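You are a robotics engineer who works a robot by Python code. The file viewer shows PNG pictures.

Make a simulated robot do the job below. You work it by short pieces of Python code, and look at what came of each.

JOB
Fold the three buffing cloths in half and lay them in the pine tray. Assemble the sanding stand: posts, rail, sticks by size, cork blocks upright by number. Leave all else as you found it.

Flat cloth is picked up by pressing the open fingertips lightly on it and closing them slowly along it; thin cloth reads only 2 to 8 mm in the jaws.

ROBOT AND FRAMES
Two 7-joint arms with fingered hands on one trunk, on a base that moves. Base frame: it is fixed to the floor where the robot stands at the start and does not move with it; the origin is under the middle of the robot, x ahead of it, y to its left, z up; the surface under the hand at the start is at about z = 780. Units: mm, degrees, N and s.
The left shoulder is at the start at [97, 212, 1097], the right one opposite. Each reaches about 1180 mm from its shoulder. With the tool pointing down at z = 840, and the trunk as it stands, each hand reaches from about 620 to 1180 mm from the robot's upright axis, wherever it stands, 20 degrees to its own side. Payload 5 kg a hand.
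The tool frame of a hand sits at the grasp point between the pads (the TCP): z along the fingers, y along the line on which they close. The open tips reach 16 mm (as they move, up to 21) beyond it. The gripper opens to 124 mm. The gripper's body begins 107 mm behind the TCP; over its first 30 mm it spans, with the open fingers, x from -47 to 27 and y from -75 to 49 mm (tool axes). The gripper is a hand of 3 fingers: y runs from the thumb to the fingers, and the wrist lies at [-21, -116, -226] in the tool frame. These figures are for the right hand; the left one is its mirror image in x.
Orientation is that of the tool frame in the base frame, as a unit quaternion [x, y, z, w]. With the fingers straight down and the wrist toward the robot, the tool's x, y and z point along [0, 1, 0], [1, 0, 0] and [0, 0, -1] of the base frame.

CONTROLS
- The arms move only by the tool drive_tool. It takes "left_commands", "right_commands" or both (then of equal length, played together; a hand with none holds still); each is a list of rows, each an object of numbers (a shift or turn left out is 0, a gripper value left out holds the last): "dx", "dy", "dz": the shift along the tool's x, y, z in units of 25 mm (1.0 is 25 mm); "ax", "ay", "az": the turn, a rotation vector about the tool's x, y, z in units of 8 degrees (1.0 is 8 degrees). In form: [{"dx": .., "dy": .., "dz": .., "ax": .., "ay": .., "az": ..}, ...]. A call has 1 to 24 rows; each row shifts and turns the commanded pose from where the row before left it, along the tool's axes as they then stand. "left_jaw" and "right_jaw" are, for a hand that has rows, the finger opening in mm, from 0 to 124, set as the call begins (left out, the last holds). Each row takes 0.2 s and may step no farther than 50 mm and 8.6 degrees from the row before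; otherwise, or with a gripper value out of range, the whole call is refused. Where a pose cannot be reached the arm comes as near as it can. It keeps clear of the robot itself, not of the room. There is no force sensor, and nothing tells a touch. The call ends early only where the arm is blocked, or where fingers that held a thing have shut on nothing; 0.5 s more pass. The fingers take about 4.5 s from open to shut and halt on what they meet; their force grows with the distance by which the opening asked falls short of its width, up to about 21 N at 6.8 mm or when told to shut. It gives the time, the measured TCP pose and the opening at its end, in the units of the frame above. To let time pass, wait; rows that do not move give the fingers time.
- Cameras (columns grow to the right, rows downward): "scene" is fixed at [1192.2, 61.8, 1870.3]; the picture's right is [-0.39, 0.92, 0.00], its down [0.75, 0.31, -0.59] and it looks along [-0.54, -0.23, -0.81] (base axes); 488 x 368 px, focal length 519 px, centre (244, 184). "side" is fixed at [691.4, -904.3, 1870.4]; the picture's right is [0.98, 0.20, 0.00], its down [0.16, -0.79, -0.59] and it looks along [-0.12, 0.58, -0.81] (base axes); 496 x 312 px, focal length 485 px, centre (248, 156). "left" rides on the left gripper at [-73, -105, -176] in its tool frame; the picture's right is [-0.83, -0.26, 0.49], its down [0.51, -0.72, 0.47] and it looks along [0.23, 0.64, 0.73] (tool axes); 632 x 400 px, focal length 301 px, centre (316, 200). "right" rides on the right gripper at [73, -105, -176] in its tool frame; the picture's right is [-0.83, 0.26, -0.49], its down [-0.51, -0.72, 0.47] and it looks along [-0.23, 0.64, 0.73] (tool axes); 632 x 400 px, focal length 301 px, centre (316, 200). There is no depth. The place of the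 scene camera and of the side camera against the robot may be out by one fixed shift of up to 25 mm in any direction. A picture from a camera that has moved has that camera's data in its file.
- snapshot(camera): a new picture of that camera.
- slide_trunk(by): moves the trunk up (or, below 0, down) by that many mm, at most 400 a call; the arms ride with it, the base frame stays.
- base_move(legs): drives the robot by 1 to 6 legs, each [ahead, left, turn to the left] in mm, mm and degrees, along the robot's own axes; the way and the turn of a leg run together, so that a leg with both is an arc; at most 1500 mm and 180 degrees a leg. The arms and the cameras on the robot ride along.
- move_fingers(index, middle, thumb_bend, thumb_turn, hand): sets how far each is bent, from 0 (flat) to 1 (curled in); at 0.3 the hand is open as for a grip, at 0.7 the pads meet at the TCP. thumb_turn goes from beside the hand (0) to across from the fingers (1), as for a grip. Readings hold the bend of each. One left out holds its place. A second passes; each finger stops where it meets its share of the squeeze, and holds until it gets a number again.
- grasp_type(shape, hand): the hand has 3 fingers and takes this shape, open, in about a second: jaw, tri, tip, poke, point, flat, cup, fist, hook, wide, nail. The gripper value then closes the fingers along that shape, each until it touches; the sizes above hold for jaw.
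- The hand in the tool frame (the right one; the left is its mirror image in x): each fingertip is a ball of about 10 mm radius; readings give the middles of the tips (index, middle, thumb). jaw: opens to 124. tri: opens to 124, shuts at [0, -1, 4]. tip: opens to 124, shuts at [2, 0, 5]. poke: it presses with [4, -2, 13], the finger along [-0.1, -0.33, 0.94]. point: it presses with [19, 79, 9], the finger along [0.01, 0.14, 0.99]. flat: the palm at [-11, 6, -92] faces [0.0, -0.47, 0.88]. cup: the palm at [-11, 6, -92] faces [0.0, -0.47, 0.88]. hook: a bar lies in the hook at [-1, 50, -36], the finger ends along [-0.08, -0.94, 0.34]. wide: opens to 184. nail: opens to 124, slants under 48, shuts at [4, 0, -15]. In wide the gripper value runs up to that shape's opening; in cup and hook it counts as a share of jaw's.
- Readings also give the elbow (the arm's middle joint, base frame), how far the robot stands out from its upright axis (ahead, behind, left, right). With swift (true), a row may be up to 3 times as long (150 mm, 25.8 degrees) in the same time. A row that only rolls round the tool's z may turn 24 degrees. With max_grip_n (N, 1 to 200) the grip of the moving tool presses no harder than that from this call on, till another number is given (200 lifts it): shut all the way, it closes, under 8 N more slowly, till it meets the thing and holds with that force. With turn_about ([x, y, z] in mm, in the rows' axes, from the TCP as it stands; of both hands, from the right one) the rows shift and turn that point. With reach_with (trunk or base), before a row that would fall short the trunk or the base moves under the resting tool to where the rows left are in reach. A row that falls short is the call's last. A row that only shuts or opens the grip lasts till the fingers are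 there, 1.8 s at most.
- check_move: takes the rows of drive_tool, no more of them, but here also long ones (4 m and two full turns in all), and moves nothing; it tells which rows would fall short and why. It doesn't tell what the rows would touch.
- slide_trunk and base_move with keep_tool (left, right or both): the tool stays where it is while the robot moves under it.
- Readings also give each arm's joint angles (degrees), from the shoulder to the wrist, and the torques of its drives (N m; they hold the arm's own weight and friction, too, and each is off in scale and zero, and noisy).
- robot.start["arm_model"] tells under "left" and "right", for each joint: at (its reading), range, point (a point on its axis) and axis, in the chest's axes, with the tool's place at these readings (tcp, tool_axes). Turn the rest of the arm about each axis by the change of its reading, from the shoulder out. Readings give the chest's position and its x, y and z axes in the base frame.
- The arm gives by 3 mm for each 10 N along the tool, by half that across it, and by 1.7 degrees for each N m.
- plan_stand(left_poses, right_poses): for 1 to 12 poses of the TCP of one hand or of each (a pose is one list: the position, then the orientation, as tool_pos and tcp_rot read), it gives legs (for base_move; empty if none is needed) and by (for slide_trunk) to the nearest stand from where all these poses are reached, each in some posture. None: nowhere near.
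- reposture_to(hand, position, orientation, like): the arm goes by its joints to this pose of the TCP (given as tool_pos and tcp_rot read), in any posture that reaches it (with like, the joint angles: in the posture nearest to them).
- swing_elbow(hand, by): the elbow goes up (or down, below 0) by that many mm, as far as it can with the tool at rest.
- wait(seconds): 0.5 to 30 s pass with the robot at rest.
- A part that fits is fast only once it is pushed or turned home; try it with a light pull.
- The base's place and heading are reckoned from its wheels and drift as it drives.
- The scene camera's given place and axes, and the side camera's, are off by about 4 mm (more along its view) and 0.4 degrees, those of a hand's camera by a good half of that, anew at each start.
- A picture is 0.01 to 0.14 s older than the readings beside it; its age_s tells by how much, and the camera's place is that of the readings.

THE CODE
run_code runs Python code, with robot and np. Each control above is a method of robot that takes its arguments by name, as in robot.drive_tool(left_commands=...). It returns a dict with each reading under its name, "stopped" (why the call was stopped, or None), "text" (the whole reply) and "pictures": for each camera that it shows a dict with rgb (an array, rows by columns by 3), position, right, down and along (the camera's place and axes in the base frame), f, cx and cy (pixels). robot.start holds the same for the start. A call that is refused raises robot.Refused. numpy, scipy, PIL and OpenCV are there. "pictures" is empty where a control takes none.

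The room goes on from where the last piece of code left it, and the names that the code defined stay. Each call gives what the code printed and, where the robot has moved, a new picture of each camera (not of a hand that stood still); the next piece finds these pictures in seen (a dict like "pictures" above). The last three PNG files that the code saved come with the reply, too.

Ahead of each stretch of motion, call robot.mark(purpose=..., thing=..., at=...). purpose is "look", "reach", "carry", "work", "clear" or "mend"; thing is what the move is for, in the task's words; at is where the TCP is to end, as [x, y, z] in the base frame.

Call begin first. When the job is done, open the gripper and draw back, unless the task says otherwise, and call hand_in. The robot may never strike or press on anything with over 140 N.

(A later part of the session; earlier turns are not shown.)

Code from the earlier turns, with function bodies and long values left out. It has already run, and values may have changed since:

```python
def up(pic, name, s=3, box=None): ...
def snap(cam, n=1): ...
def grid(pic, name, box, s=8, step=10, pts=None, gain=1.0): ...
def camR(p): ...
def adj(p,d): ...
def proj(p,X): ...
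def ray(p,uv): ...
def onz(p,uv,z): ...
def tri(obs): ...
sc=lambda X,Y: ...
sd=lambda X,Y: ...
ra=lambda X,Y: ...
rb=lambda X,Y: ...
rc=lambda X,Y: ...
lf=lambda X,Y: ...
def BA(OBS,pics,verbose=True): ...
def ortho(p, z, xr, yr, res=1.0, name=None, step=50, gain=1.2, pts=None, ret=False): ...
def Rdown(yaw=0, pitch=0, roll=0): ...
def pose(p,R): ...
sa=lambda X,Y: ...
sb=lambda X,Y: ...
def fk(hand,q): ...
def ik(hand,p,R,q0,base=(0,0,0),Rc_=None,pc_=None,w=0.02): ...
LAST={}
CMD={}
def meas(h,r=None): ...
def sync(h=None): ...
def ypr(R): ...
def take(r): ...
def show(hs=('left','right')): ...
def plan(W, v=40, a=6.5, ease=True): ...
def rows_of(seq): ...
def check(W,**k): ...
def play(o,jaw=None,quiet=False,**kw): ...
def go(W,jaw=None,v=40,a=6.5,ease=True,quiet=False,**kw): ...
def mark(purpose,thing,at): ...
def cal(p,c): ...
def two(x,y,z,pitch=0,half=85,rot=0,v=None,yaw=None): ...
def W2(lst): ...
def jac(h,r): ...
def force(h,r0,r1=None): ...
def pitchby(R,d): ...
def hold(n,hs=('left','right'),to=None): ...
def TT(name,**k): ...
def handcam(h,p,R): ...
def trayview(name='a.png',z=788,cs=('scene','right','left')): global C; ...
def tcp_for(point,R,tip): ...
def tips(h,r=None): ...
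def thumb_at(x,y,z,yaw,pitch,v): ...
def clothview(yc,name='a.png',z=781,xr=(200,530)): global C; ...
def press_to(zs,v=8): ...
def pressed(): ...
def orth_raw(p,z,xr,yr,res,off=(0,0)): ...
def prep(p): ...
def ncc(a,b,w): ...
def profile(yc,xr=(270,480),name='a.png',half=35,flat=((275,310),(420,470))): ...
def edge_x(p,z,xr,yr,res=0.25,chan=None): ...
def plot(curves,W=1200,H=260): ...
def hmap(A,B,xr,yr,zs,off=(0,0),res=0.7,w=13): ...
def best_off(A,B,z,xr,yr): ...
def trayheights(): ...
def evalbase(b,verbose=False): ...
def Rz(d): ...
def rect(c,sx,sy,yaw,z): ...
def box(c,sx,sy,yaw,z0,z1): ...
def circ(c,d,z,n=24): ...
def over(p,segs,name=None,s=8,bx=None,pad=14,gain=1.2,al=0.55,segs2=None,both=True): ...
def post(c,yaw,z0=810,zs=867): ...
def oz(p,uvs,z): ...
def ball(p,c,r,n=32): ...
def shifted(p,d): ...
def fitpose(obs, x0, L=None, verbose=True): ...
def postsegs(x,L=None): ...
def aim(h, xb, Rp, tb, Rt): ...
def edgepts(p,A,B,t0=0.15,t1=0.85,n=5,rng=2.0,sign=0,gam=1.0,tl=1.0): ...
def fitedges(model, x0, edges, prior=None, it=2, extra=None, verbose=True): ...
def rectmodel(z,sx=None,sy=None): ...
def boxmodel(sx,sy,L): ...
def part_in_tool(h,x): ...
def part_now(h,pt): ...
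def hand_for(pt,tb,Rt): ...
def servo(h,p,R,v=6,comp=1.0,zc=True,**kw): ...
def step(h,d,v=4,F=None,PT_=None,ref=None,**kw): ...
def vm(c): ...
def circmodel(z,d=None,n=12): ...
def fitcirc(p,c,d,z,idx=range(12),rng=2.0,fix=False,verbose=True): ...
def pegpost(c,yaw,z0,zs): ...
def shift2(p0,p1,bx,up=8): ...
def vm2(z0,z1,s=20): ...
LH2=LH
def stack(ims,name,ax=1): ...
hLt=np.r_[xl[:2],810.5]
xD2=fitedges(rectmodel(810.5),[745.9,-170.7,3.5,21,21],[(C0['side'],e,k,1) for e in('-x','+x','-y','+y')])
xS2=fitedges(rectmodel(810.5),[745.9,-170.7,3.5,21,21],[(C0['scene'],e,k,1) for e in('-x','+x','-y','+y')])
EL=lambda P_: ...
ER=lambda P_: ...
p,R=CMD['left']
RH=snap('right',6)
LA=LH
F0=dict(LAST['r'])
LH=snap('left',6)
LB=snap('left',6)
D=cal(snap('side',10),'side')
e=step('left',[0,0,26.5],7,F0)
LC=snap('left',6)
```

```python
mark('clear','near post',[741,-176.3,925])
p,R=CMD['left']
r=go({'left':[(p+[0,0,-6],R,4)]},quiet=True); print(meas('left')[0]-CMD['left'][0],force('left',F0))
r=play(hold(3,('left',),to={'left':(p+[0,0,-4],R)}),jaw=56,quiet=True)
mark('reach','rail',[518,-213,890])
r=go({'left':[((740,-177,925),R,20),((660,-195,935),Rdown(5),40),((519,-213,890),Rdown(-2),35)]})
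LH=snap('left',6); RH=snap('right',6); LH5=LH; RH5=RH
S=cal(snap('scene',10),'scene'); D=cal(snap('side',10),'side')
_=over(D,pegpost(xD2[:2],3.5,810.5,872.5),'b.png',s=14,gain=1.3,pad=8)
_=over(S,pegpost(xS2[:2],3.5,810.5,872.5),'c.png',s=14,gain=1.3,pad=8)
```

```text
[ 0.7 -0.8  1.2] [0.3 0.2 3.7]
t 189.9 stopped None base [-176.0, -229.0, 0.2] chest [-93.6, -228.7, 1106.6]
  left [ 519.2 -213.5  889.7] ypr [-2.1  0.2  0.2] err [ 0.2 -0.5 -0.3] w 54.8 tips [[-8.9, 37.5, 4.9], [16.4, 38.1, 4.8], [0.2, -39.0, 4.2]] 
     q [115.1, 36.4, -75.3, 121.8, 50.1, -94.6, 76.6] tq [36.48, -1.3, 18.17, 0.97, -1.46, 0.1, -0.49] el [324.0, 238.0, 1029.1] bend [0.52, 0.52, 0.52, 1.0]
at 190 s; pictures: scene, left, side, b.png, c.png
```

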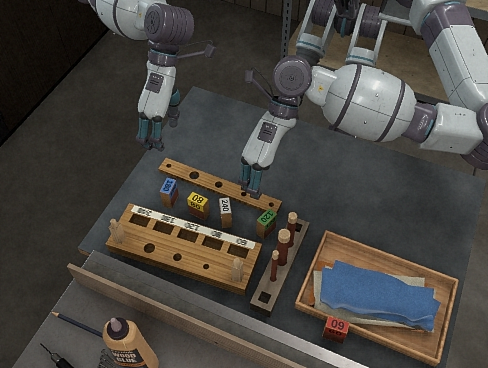

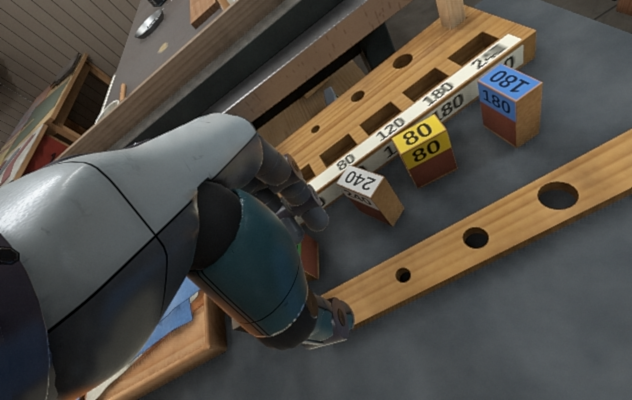

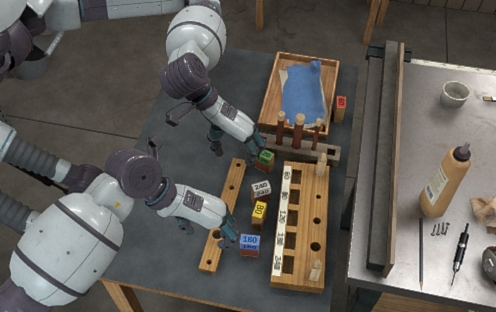

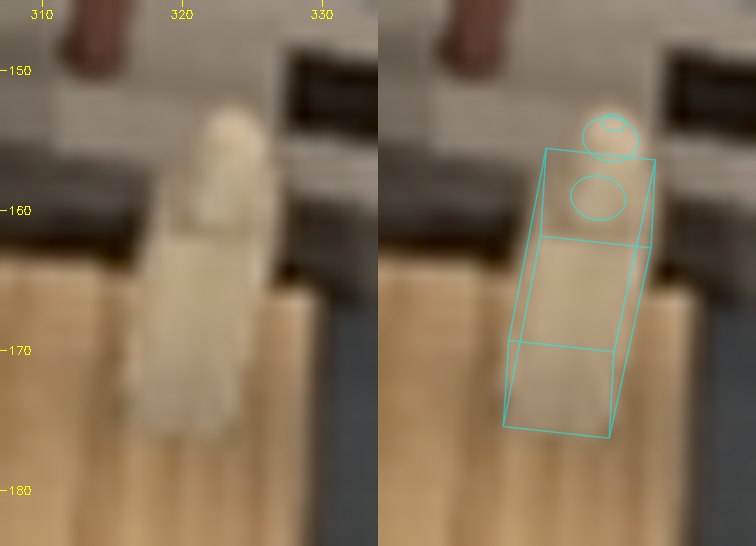

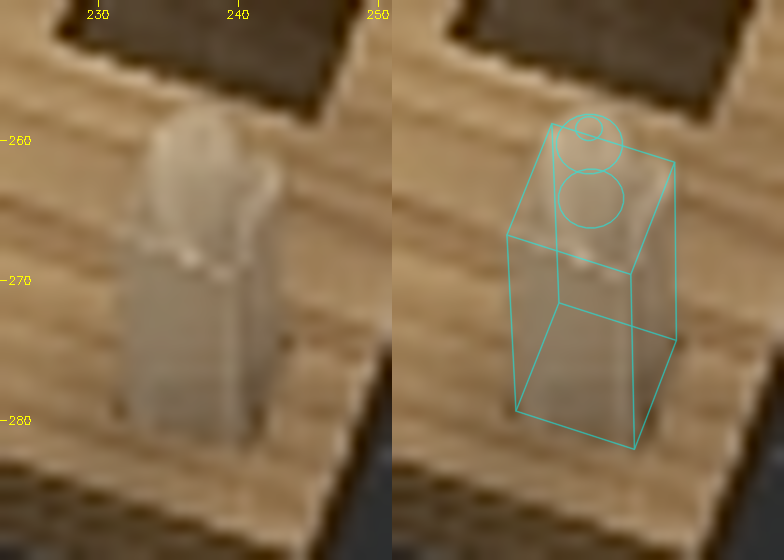

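```python
ZR=791.5
cr={n:fitcirc(RH,onz(RH,uv,ZR),d,ZR) for n,uv,d in [('pegR',(259.5,305),14),('big',(193,272),26),('med',(124,236.5),20),('small',(46.5,198),14)]}
cl={n:fitcirc(LH,onz(LH,uv,ZR),d,ZR) for n,uv,d in [('big',(558,196),26),('med',(475,237.5),20),('small',(403,275),14)]}
cl2={n:fitcirc(LH2,onz(LH2,uv,ZR),d,ZR) for n,uv,d in [('pegL',(360.5,191),14),('small',(337,146),14),('med',(321,113),20),('big',(307.5,87),26),('pegR',(296.5,65),14)]}
for dct in (cr,cl,cl2): print({n:np.round(v,2).tolist() for n,v in dct.items()})
a=ortho(RH,ZR,(460,640),(-520,-200),res=0.4,step=20,ret=True,gain=1.3); b=ortho(LH,ZR,(460,640),(-480,-160),res=0.4,step=20,ret=True,gain=1.3)
stack([a,b],'a.png',0)
a=ortho(RH,843,(550,650),(-460,-130),res=0.3,step=20,ret=True,gain=1.3); b=ortho(LH,843,(550,650),(-460,-130),res=0.3,step=20,ret=True,gain=1.3)
stack([a,b],'b.png',0)
```

```text
{'pegR': [514.95, -470.02, 12.88], 'big': [518.08, -394.51, 25.87], 'med': [521.23, -324.17, 19.81], 'small': [524.22, -254.05, 13.85]}
{'big': [517.17, -393.15, 25.93], 'med': [519.04, -322.81, 19.76], 'small': [520.79, -252.48, 13.71]}
{'pegL': [519.82, -177.22, 12.73], 'small': [517.57, -252.07, 13.21], 'med': [515.52, -321.76, 19.05], 'big': [513.38, -391.51, 24.73], 'pegR': [511.29, -466.09, 11.67]}
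at 190 s; pictures: a.png, b.png
```

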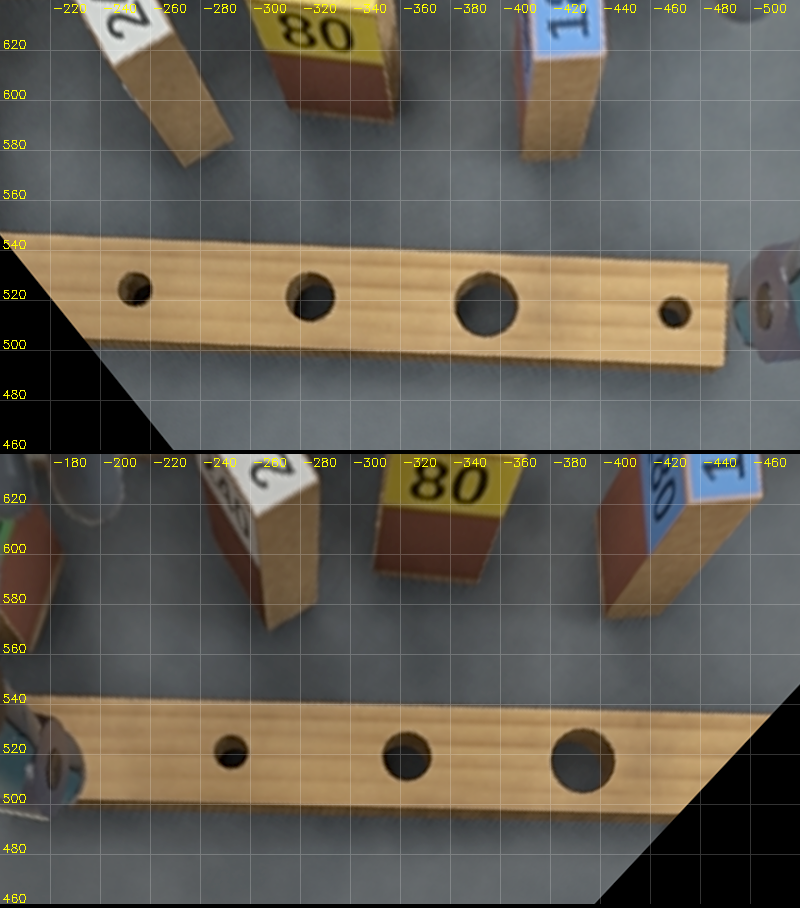

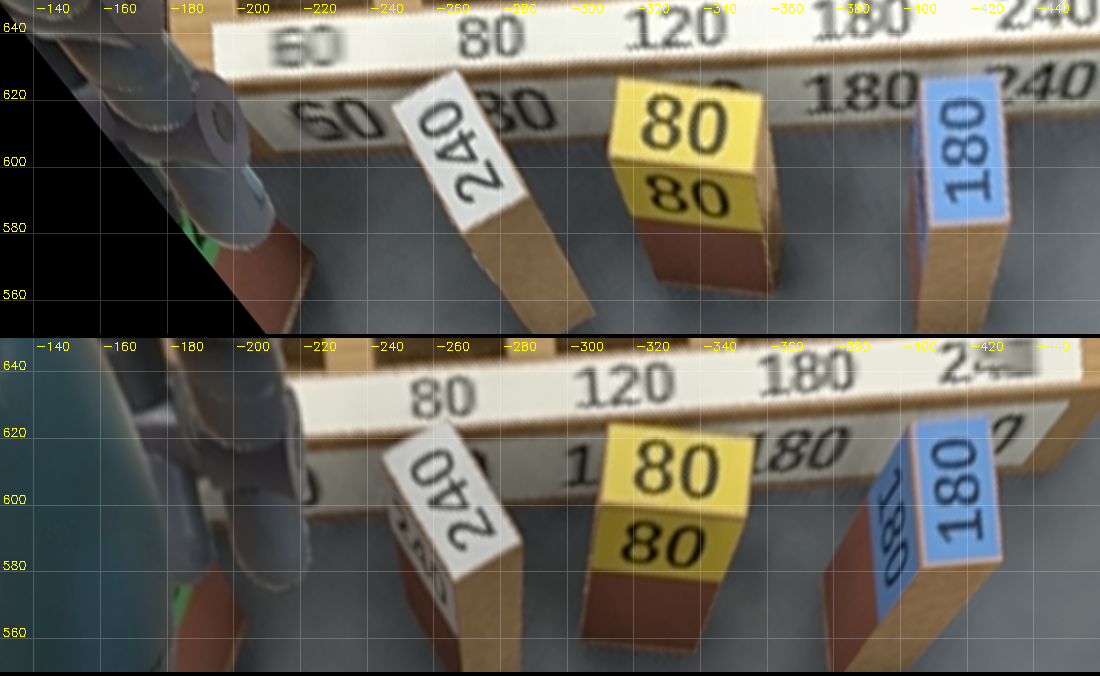

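```python
mark('reach','rail',[514.5,-463,800])
RR=Rdown(-2.3); RL=Rdown(-1.7)
F0=dict(LAST['r'])
r=go({'right':[((514.2,-462.3,850),RR,30),((514.2,-462.3,801),RR,15)],'left':[((520.7,-219.5,848),RL,30),((520.7,-219.5,802),RL,15)]})
LH=snap('left',6); RH=snap('right',6)
def railsegs(c,yaw,z=ZR):
    # c = centre hole
    Rr_=Rz(yaw); sg=box(c,41.5,335,yaw,z-12,z)
    for dy,d in ((-146.2,13),(-70.4,26),(0,20),(70.4,14),(146.2,13)): sg+=circ(np.array(c[:2])+(Rr_@[0,dy,0])[:2],d,z)
    return sg
_=over(RH,railsegs(cr['med'],-2.5),'a.png',s=3,gain=1.3,bx=(60,130,380,380),segs2=sum([ball(RH,t,10) for t in tips('right')],[]))
_=over(LH,railsegs(cl['med'],-1.5),'b.png',s=3,gain=1.3,bx=(260,130,580,380),segs2=sum([ball(LH,t,10) for t in tips('left')],[]))
```

```text
t 192.5 stopped None base [-176.0, -229.0, 0.2] chest [-94.0, -228.6, 1106.7]
  right [ 514.2 -463.   800.6] ypr [-2.1  0.  -0.2] err [ 0.  -0.7 -0.4] w 55.1 tips [[8.2, 38.2, 4.8], [-15.8, 37.8, 4.4], [-0.4, -39.3, 3.2]] 
     q [100.5, 62.3, -70.2, 126.0, 45.8, -78.2, 65.4] tq [27.36, 7.18, 22.05, 4.49, -1.15, 0.85, 0.12] el [154.9, -849.0, 999.1] bend [0.52, 0.52, 0.53, 1.0]
  left [ 520.8 -220.9  806.2] ypr [-1.6 -0.6  0.2] err [ 0.1 -1.4  4.2] w 56.3 tips [[-8.9, 37.5, 4.9], [16.4, 38.1, 4.8], [0.1, -39.4, 3.1]] 
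     q [109.0, 35.7, -79.4, 120.2, 42.7, -90.8, 78.3] tq [28.96, 0.59, 11.83, 1.72, -1.07, 0.4, -0.42] el [317.1, 233.0, 983.8] bend [0.52, 0.52, 0.51, 1.0]
at 193 s; pictures: scene, right, left, side, a.png, b.png
```

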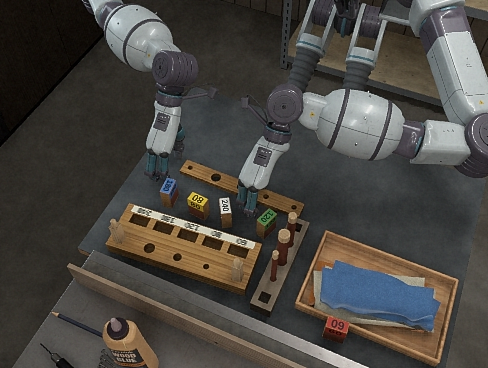

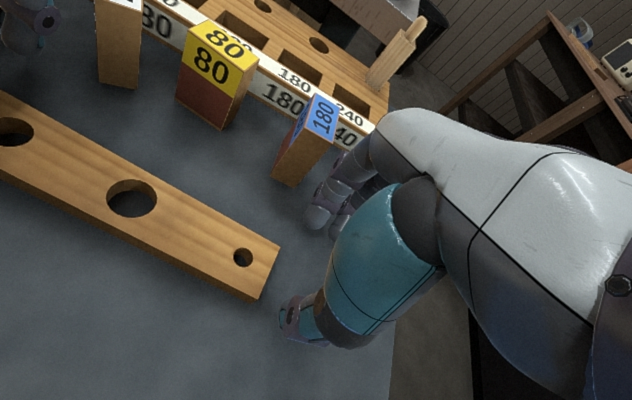

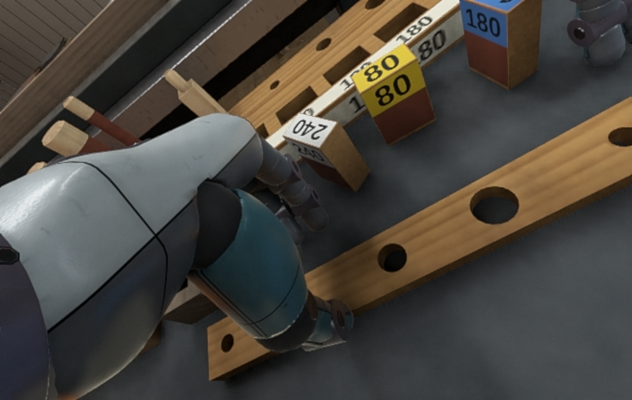

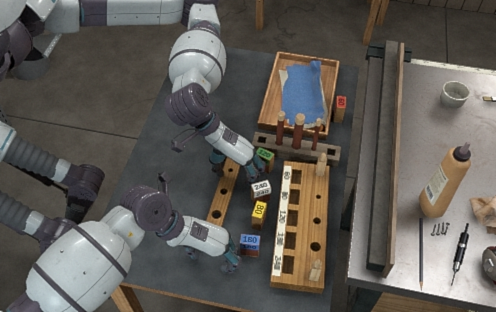

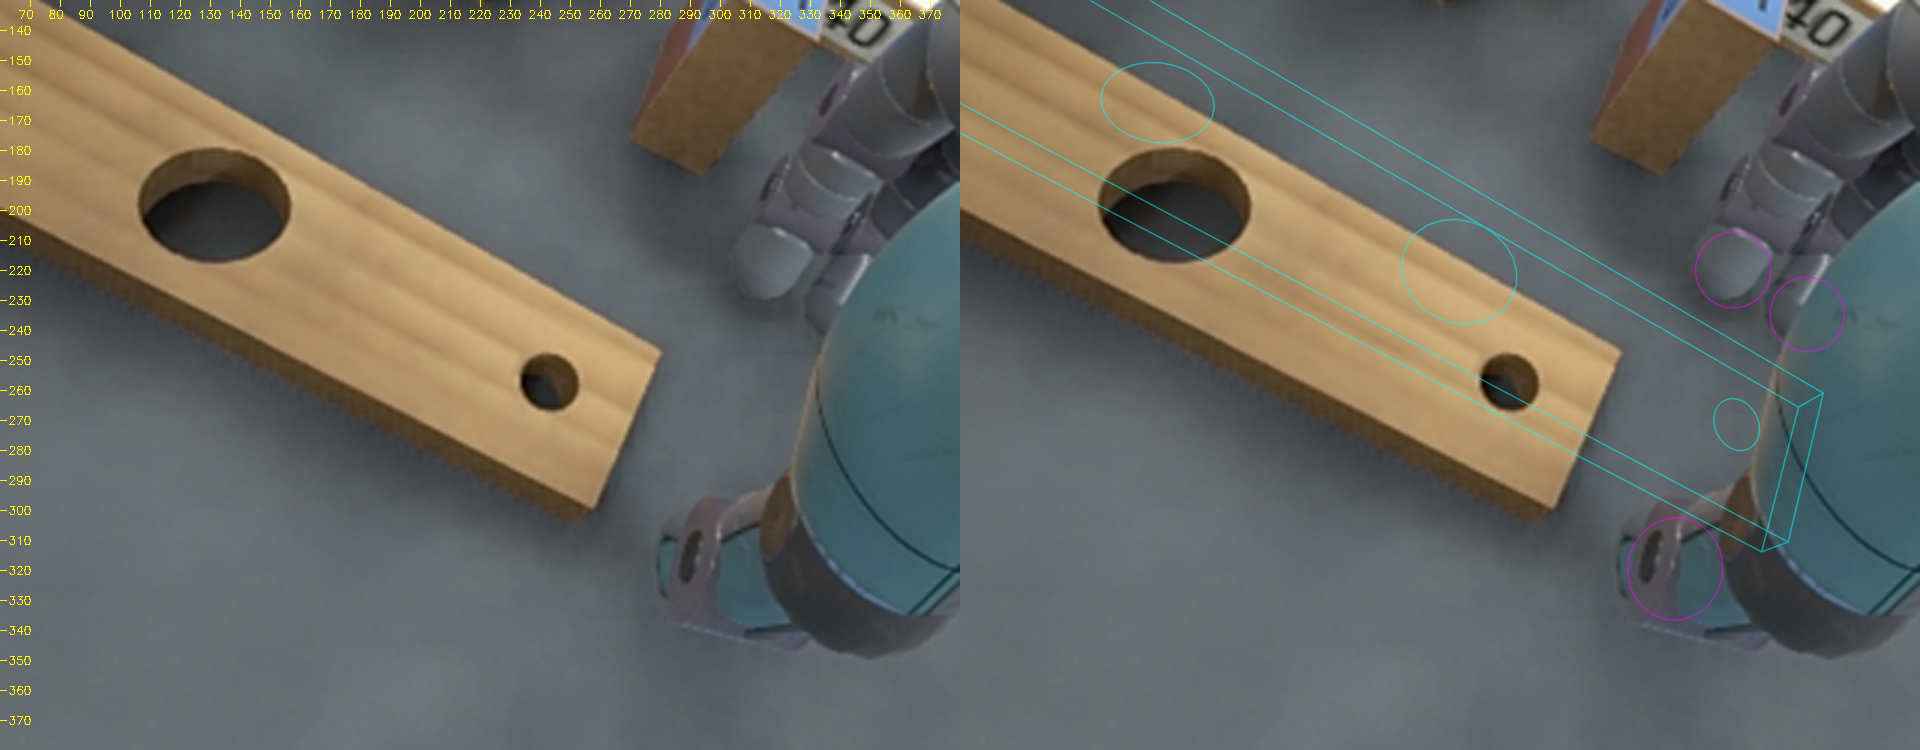

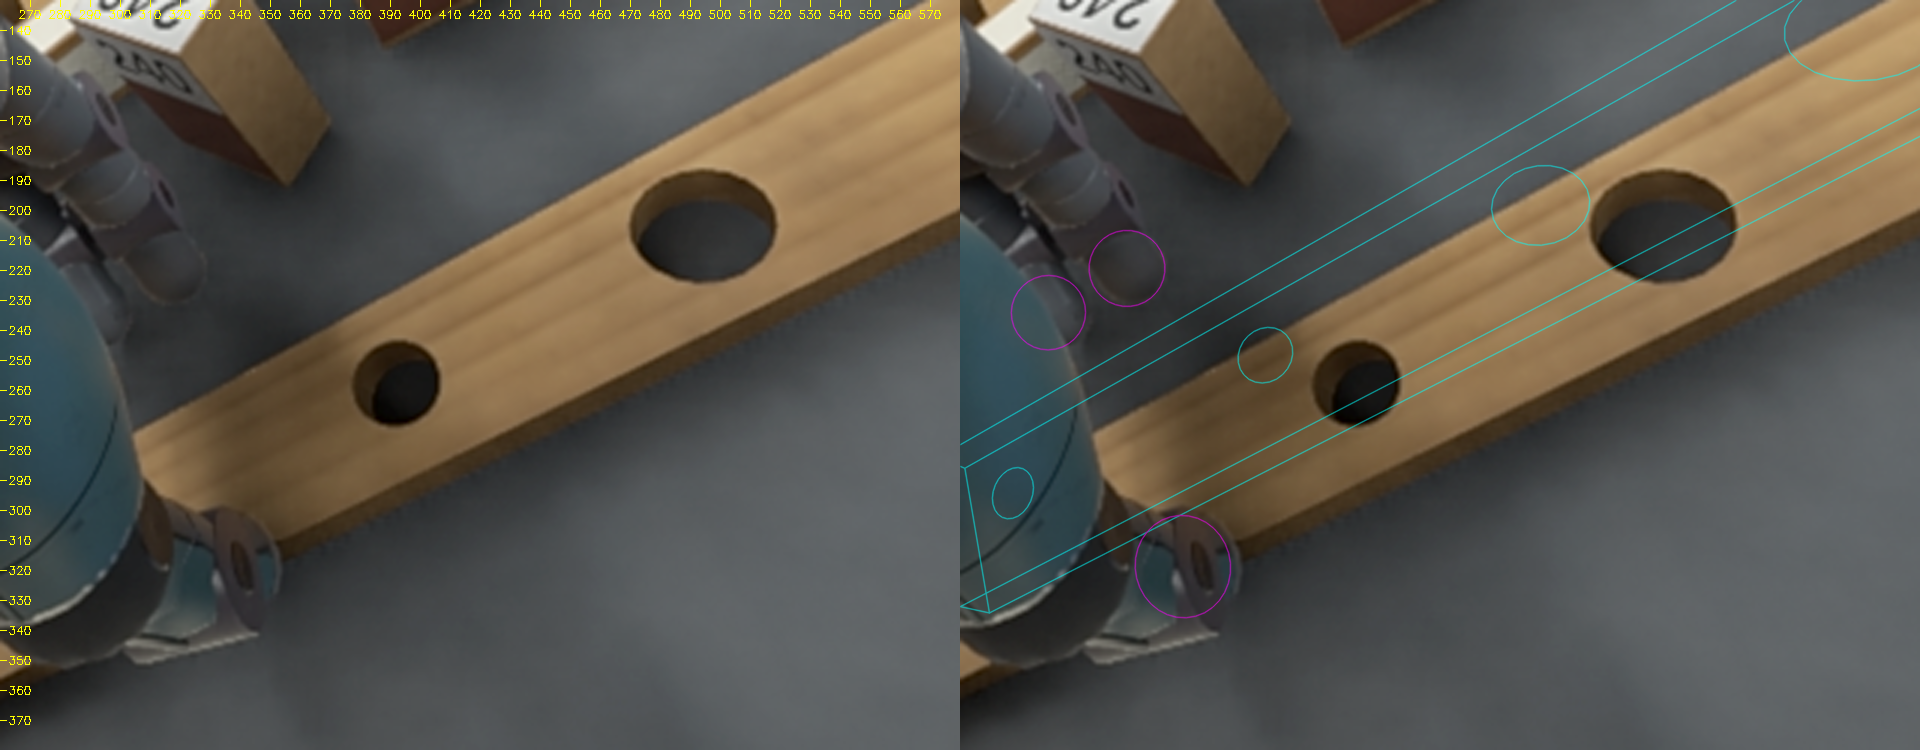

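```python
print(LAST['r']['text'][-900:])
S=cal(snap('scene',10),'scene'); D=cal(snap('side',10),'side')
for z in (791.5,):
    print({n:np.round(fitcirc(RH,onz(RH,uv,z),d,z,rng=4),1).tolist() for n,uv,d in [('pegR',(243,257),13),('big',(131.5,198),26)]})
    print({n:np.round(fitcirc(LH,onz(LH,uv,z),d,z,rng=4),1).tolist() for n,uv,d in [('med',(494,205),20),('small',(392,258),14),('pegL',(226,343),13)]})
print(force('left',F0),force('right',F0))
grid(S,'a.png',(130,120,330,250),s=6,gain=1.4)
grid(D,'b.png',(170,130,300,290),s=6,gain=1.4)
```

```text
.8, 78.3]
left_joint torques: [28.96, 0.59, 11.83, 1.72, -1.07, 0.4, -0.42]
left_elbow: [317.1, 233.0, 983.8]
right_tool_pos: [514.2, -463.0, 800.6]
right_tcp_rot: [0.72, 0.694, -0.001, 0.001]
right_width: 55.1
right_shape: jaw
right_bend: [0.52, 0.52, 0.53, 1.0]
right_fingertips: [[8.2, 38.2, 4.8], [-15.8, 37.8, 4.4], [-0.4, -39.3, 3.2]]
right_joint angles: [100.5, 62.3, -70.2, 126.0, 45.8, -78.2, 65.4]
right_joint torques: [27.36, 7.18, 22.05, 4.49, -1.15, 0.85, 0.12]
right_elbow: [154.9, -849.0, 999.1]
left joints allow a turn about the tool's z of: [240.0, -90.0]
right joints allow a turn about the tool's z of: [100.0, -230.0]
trunk travel left (down, up): [-284.0, 279.0]
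robot x, y, heading: [-176.0, -229.0, 0.2]
stands out: [780.0, 300.0, 540.0, 700.0]
chest position: [-94.0, -228.6, 1106.7]
chest axes: [[0.8122, -0.0012, -0.5833], [0.0015, 1.0, -0.0001], [0.5833, -0.0008, 0.8122]]
{'pegR': [499.1, -415.0, 13.2], 'big': [502.5, -339.6, 26.1]}
{'med': [501.4, -338.7, 26.0], 'small': [503.6, -268.4, 19.9], 'pegL': [508.0, -123.0, 12.9]}
[-1.3  2.3 11.3] [ 3.1 -0.1 -2.3]
at 193 s; pictures: a.png, b.png
```

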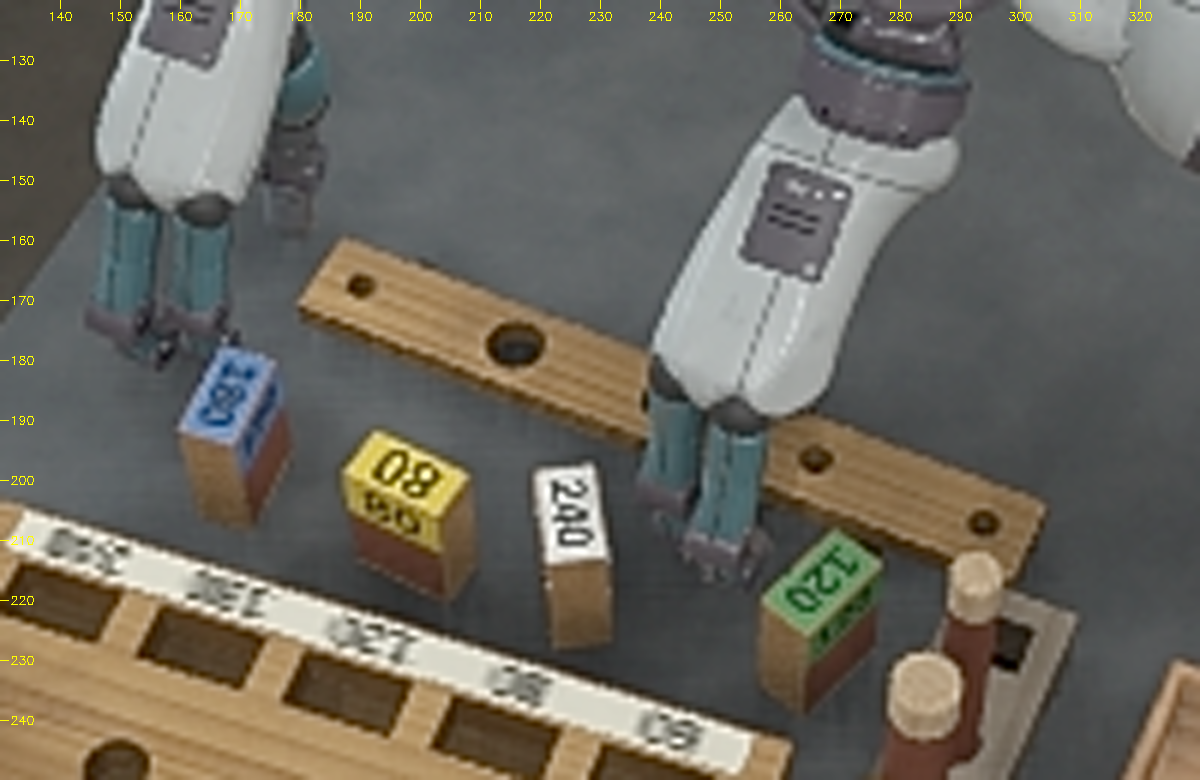

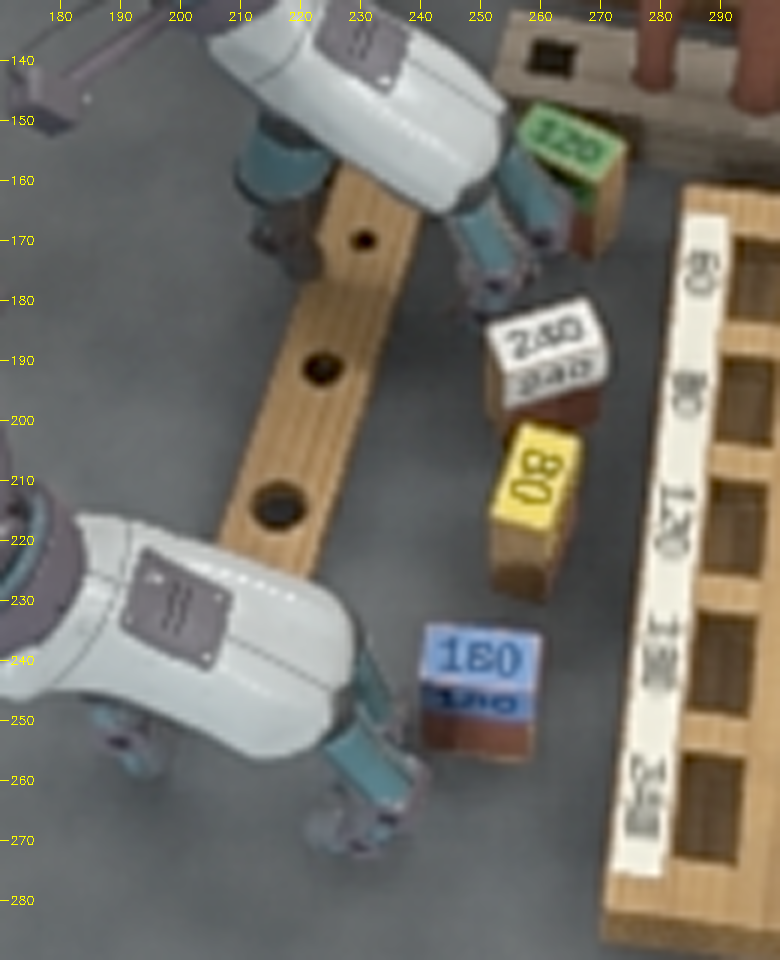

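```python
mark('mend','rail',[498.2,-415.7,802])
r=go({'right':[((513,-461,815),RR,10),((500,-422,816),RR,20),((498.2,-415,810),RR,10),((498.2,-415,800.5),RR,6)],
      'left':[((520.5,-219.5,816),RL,10),((506.5,-215,817),RL,20),((504.4,-214.2,811),RL,10),((504.4,-214.2,801.5),RL,6)]})
LH=snap('left',6); RH=snap('right',6)
_=over(RH,railsegs((505.6,-269.3),-2.5),'a.png',s=3,gain=1.3,bx=(60,130,380,380),segs2=sum([ball(RH,t,10) for t in tips('right')],[]))
_=over(LH,railsegs((503.6,-268.4),-1.7),'b.png',s=2.5,gain=1.3,bx=(180,130,560,380),segs2=sum([ball(LH,t,10) for t in tips('left')],[]))
```

```text
t 194.5 stopped None base [-176.0, -229.0, 0.2] chest [-93.7, -228.5, 1106.4]
  right [ 499.4 -415.9  799.6] ypr [-2.1  0.  -0.2] err [ 1.2 -0.9 -0.9] w 55.1 tips [[8.2, 38.2, 4.8], [-15.8, 37.8, 4.4], [-0.4, -39.3, 3.2]] 
     q [101.3, 57.7, -71.6, 128.4, 43.6, -83.1, 70.3] tq [28.02, 5.69, 21.24, 4.96, -1.45, 0.75, 0.13] el [185.1, -827.0, 987.0] bend [0.52, 0.52, 0.53, 1.0]
  left [ 505.2 -215.1  800.8] ypr [-1.5 -0.2  0.3] err [ 0.8 -0.9 -0.7] w 55.1 tips [[-8.9, 37.5, 4.9], [16.4, 38.1, 4.8], [-0.3, -38.5, 4.3]] 
     q [108.6, 36.9, -80.2, 122.9, 41.5, -91.3, 79.9] tq [35.13, 0.41, 17.43, 2.72, -1.61, 0.24, -0.23] el [311.0, 242.0, 982.1] bend [0.52, 0.52, 0.53, 1.0]
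at 195 s; pictures: scene, right, left, side, a.png, b.png
```

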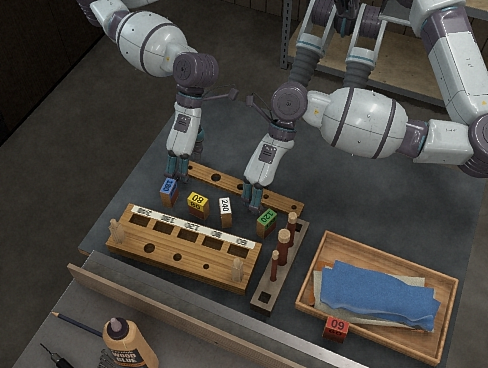

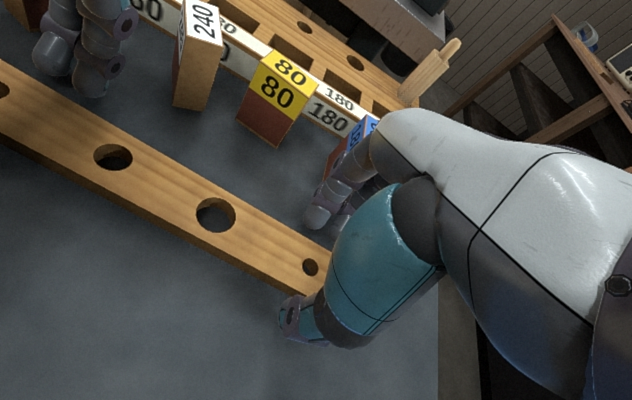

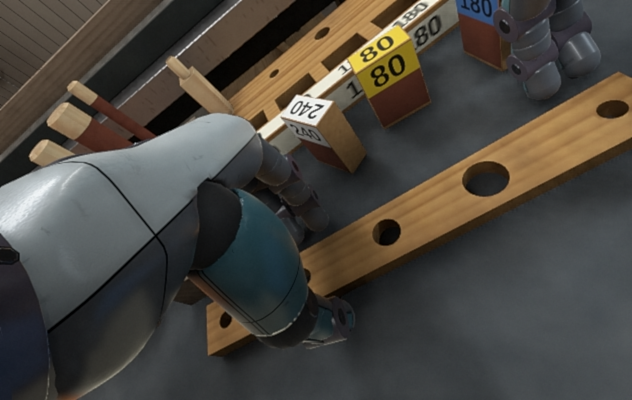

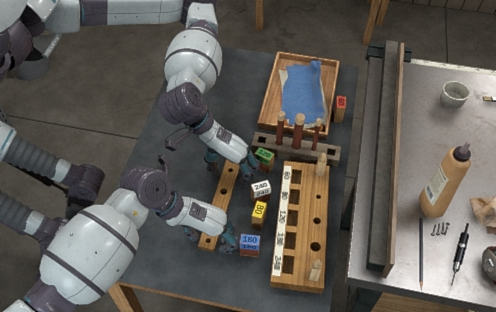

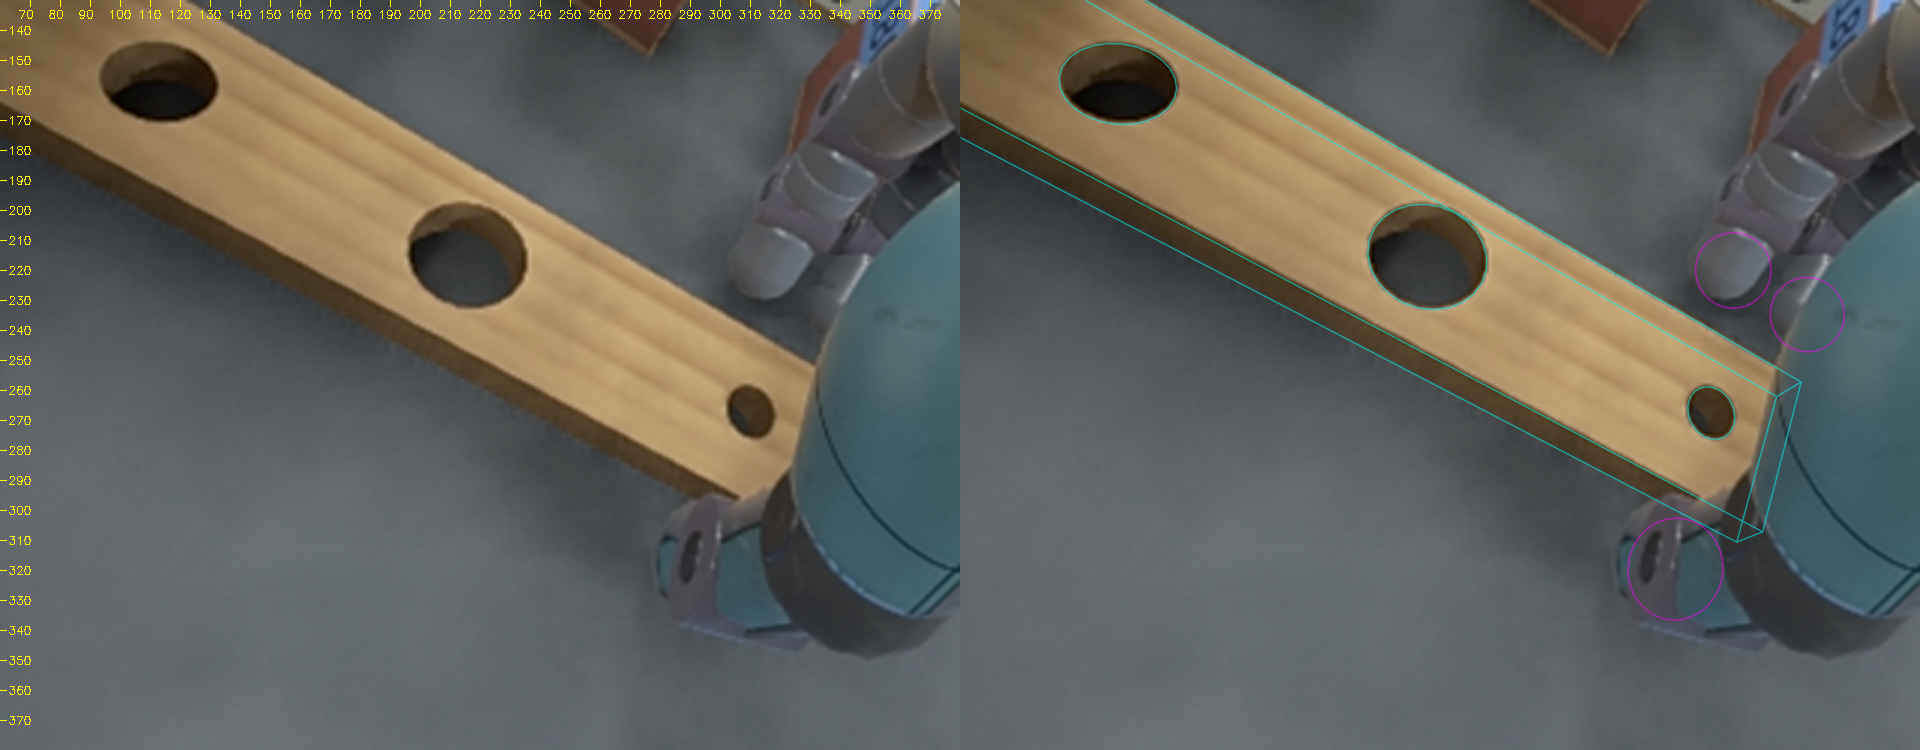

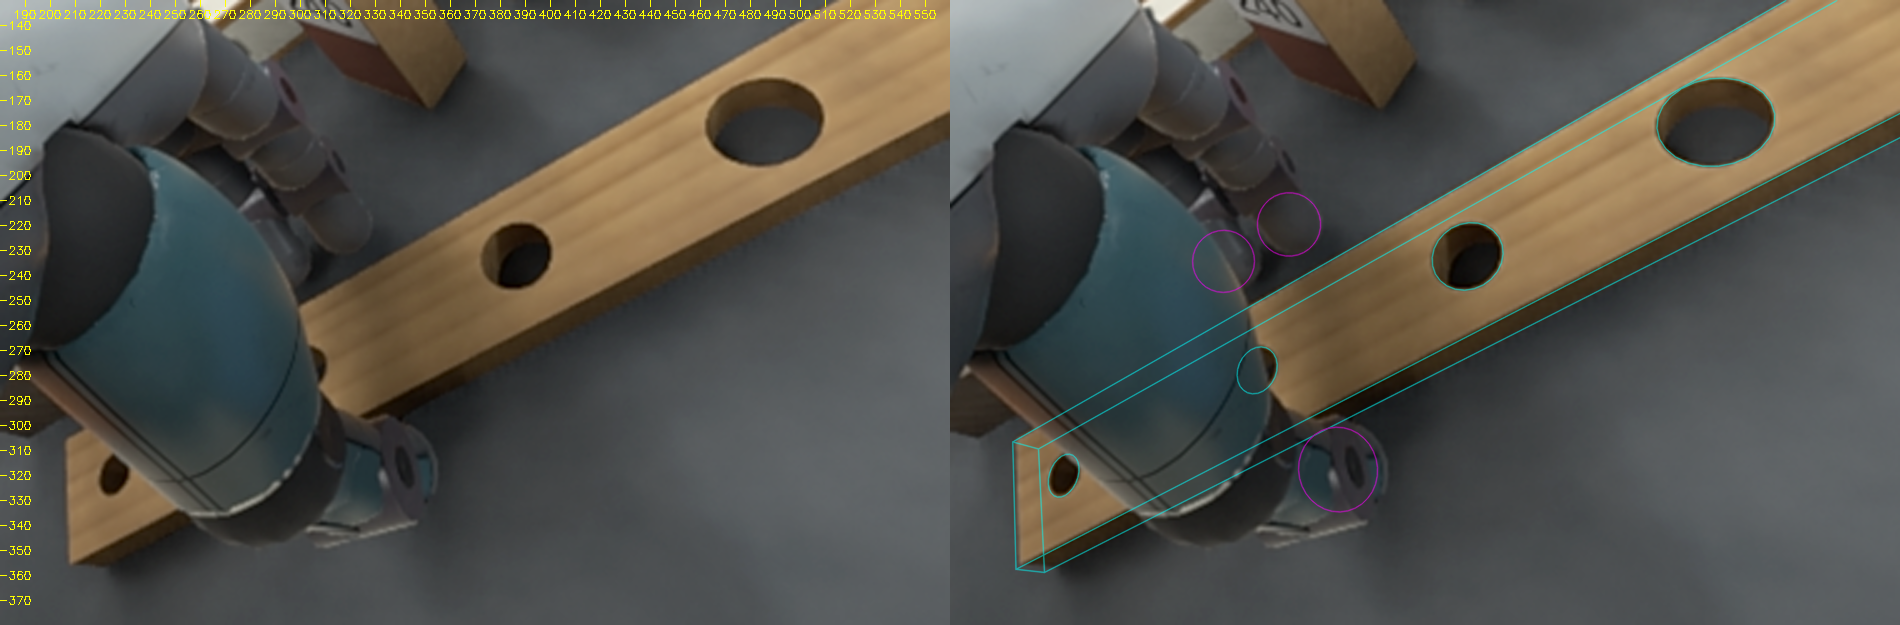

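```python
mark('reach','rail',[498.5,-415.7,795])
F0=dict(LAST['r'])
pr,Rr_=CMD['right']; pl,Rl_=CMD['left']
r=go({'right':[(pr+[-0.8,0,-5.5],Rr_,3)],'left':[(pl+[-0.5,0,-5.5],Rl_,3)]},quiet=True)
for h in ('left','right'): print(h,meas(h)[0],meas(h)[0]-CMD[h][0],force(h,F0))
```

```text
left [ 504.8 -214.9  797.9] [ 0.9 -0.7  1.9] [ 0.2 -0.6  5.1]
right [ 498.9 -416.2  796.1] [ 1.5 -1.2  1.1] [ 0.3 -0.1  1.9]
at 196 s; pictures: scene, right, left, side
```

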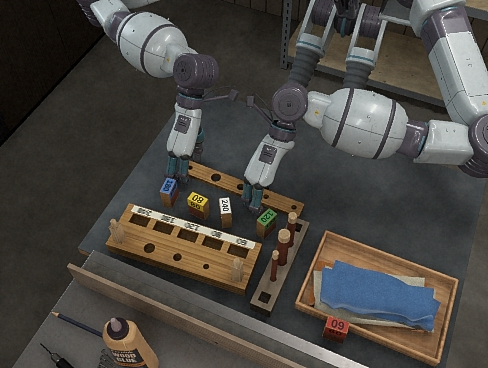

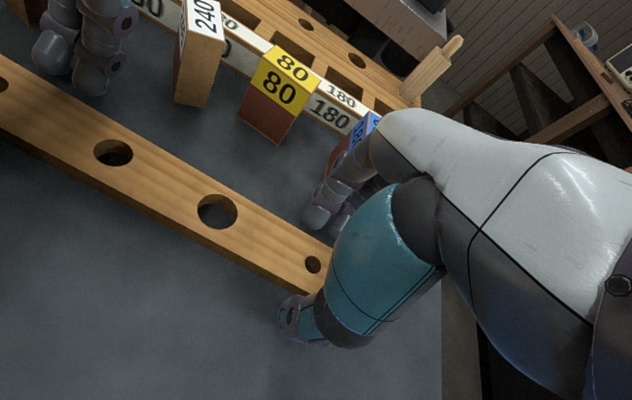

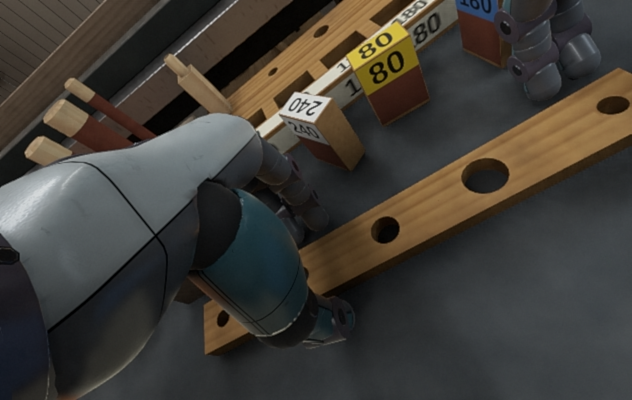

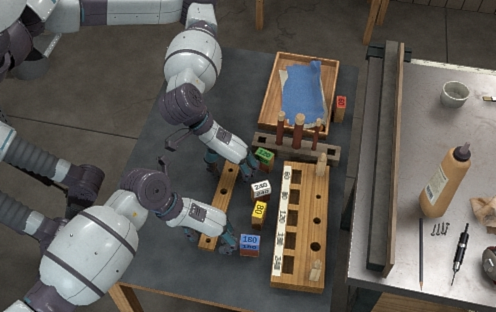

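```python
pr,Rr_=CMD['right']; pl,Rl_=CMD['left']
r=play(hold(6,to={'right':(pr+[0.5,0,0.3],Rr_),'left':(pl+[0.3,0,1.2],Rl_)}),jaw=28)
for h in ('left','right'): print(h,force(h,F0))
```

```text
t 197.1 stopped None base [-176.0, -229.0, 0.2] chest [-93.7, -228.7, 1106.4]
  left [ 504.9 -215.3  797.9] ypr [-1.5  0.1  0.2] err [ 0.7 -1.1  0.7] w 34.5 tips [[-8.3, 26.9, 4.6], [15.2, 25.8, 4.3], [-0.6, -27.7, 3.8]] 
     q [108.3, 37.0, -80.3, 123.0, 41.0, -91.2, 80.0] tq [32.63, 1.68, 15.21, 2.5, -0.97, 0.25, -0.38] el [310.0, 242.0, 979.1] bend [0.6, 0.59, 0.58, 1.0]
  right [ 499.4 -416.6  795.8] ypr [-2.1  0.1 -0.1] err [ 1.5 -1.6  0.5] w 38.0 tips [[8.4, 28.6, 5.2], [-16.1, 28.8, 4.4], [0.2, -27.2, 3.9]] 
     q [100.8, 57.8, -71.7, 128.4, 42.9, -82.8, 70.5] tq [26.66, 5.75, 20.23, 5.61, -0.92, 0.77, 0.09] el [184.1, -827.1, 984.9] bend [0.58, 0.58, 0.58, 1.0]
left [0.4 0.2 4.3]
right [ 1.5 -0.7  1.3]
at 197 s; pictures: scene, right, left, side
```

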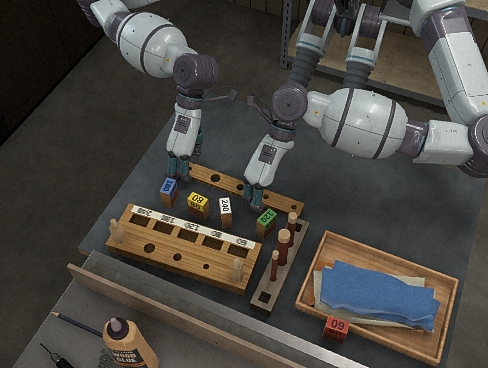

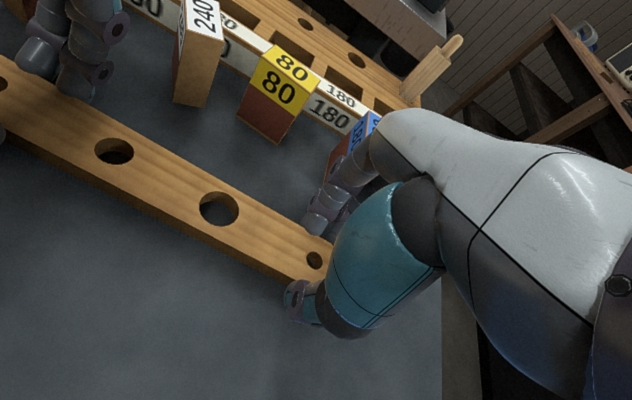

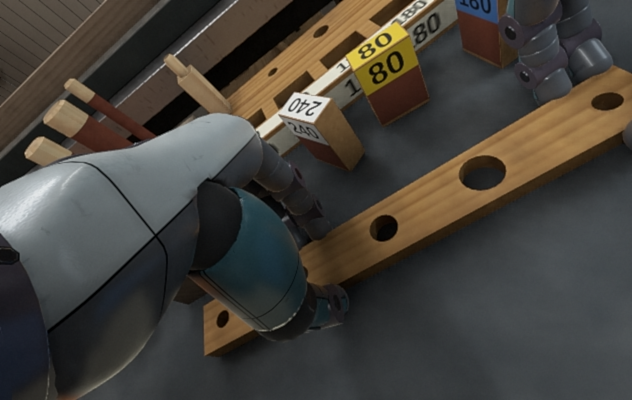

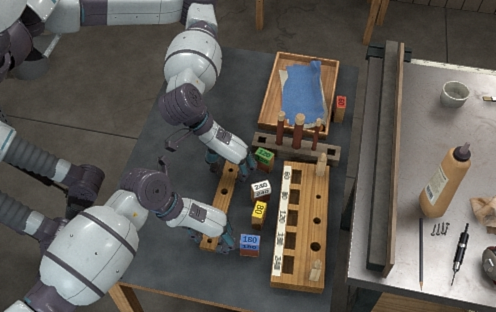

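```python
LA=snap('left',6); RA=snap('right',6); G2=dict(LAST['r'])
mark('carry','rail',[499,-416,811])
pr,Rr_=CMD['right']; pl,Rl_=CMD['left']
r=go({'right':[(pr+[0,0,16],Rr_,6)],'left':[(pl+[0,0,16],Rl_,6)]})
LB=snap('left',6); RB=snap('right',6)
print('left cam med hole',shift2(LA,LB,(366,212,402,246)),'right cam peg hole',shift2(RA,RB,(303,249,325,272)),'big',shift2(RA,RB,(196,188,242,230)))
```

```text
t 199.2 stopped None base [-176.0, -229.0, 0.2] chest [-93.7, -228.6, 1107.1]
  right [ 498.  -415.6  810.7] ypr [-2.1 -0.1 -0.1] err [ 0.1 -0.6 -0.6] w 37.7 tips [[8.4, 28.6, 5.2], [-15.6, 27.4, 4.7], [0.2, -27.2, 3.9]] 
     q [101.7, 57.7, -70.7, 128.9, 44.5, -84.0, 70.1] tq [28.1, 5.92, 21.51, 5.19, -1.34, 0.74, 0.07] el [186.0, -827.1, 991.1] bend [0.58, 0.58, 0.58, 1.0]
  left [ 505.2 -214.5  812.7] ypr [-1.5 -0.1  0.2] err [ 1.  -0.3 -0.5] w 32.8 tips [[-9.5, 27.0, 4.9], [15.3, 26.6, 5.0], [-0.7, -28.8, 3.7]] 
     q [109.5, 37.0, -79.8, 123.1, 42.7, -91.9, 79.8] tq [35.57, 1.27, 16.6, 2.54, -1.67, 0.51, -0.28] el [312.9, 242.1, 988.9] bend [0.59, 0.59, 0.59, 1.0]
left cam med hole (array([0.5, 1.1]), 0.99) right cam peg hole (array([-0.2,  0.1]), 0.99) big (array([ 0. , -0.4]), 0.99)
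at 199 s; pictures: scene, right, left, side
```

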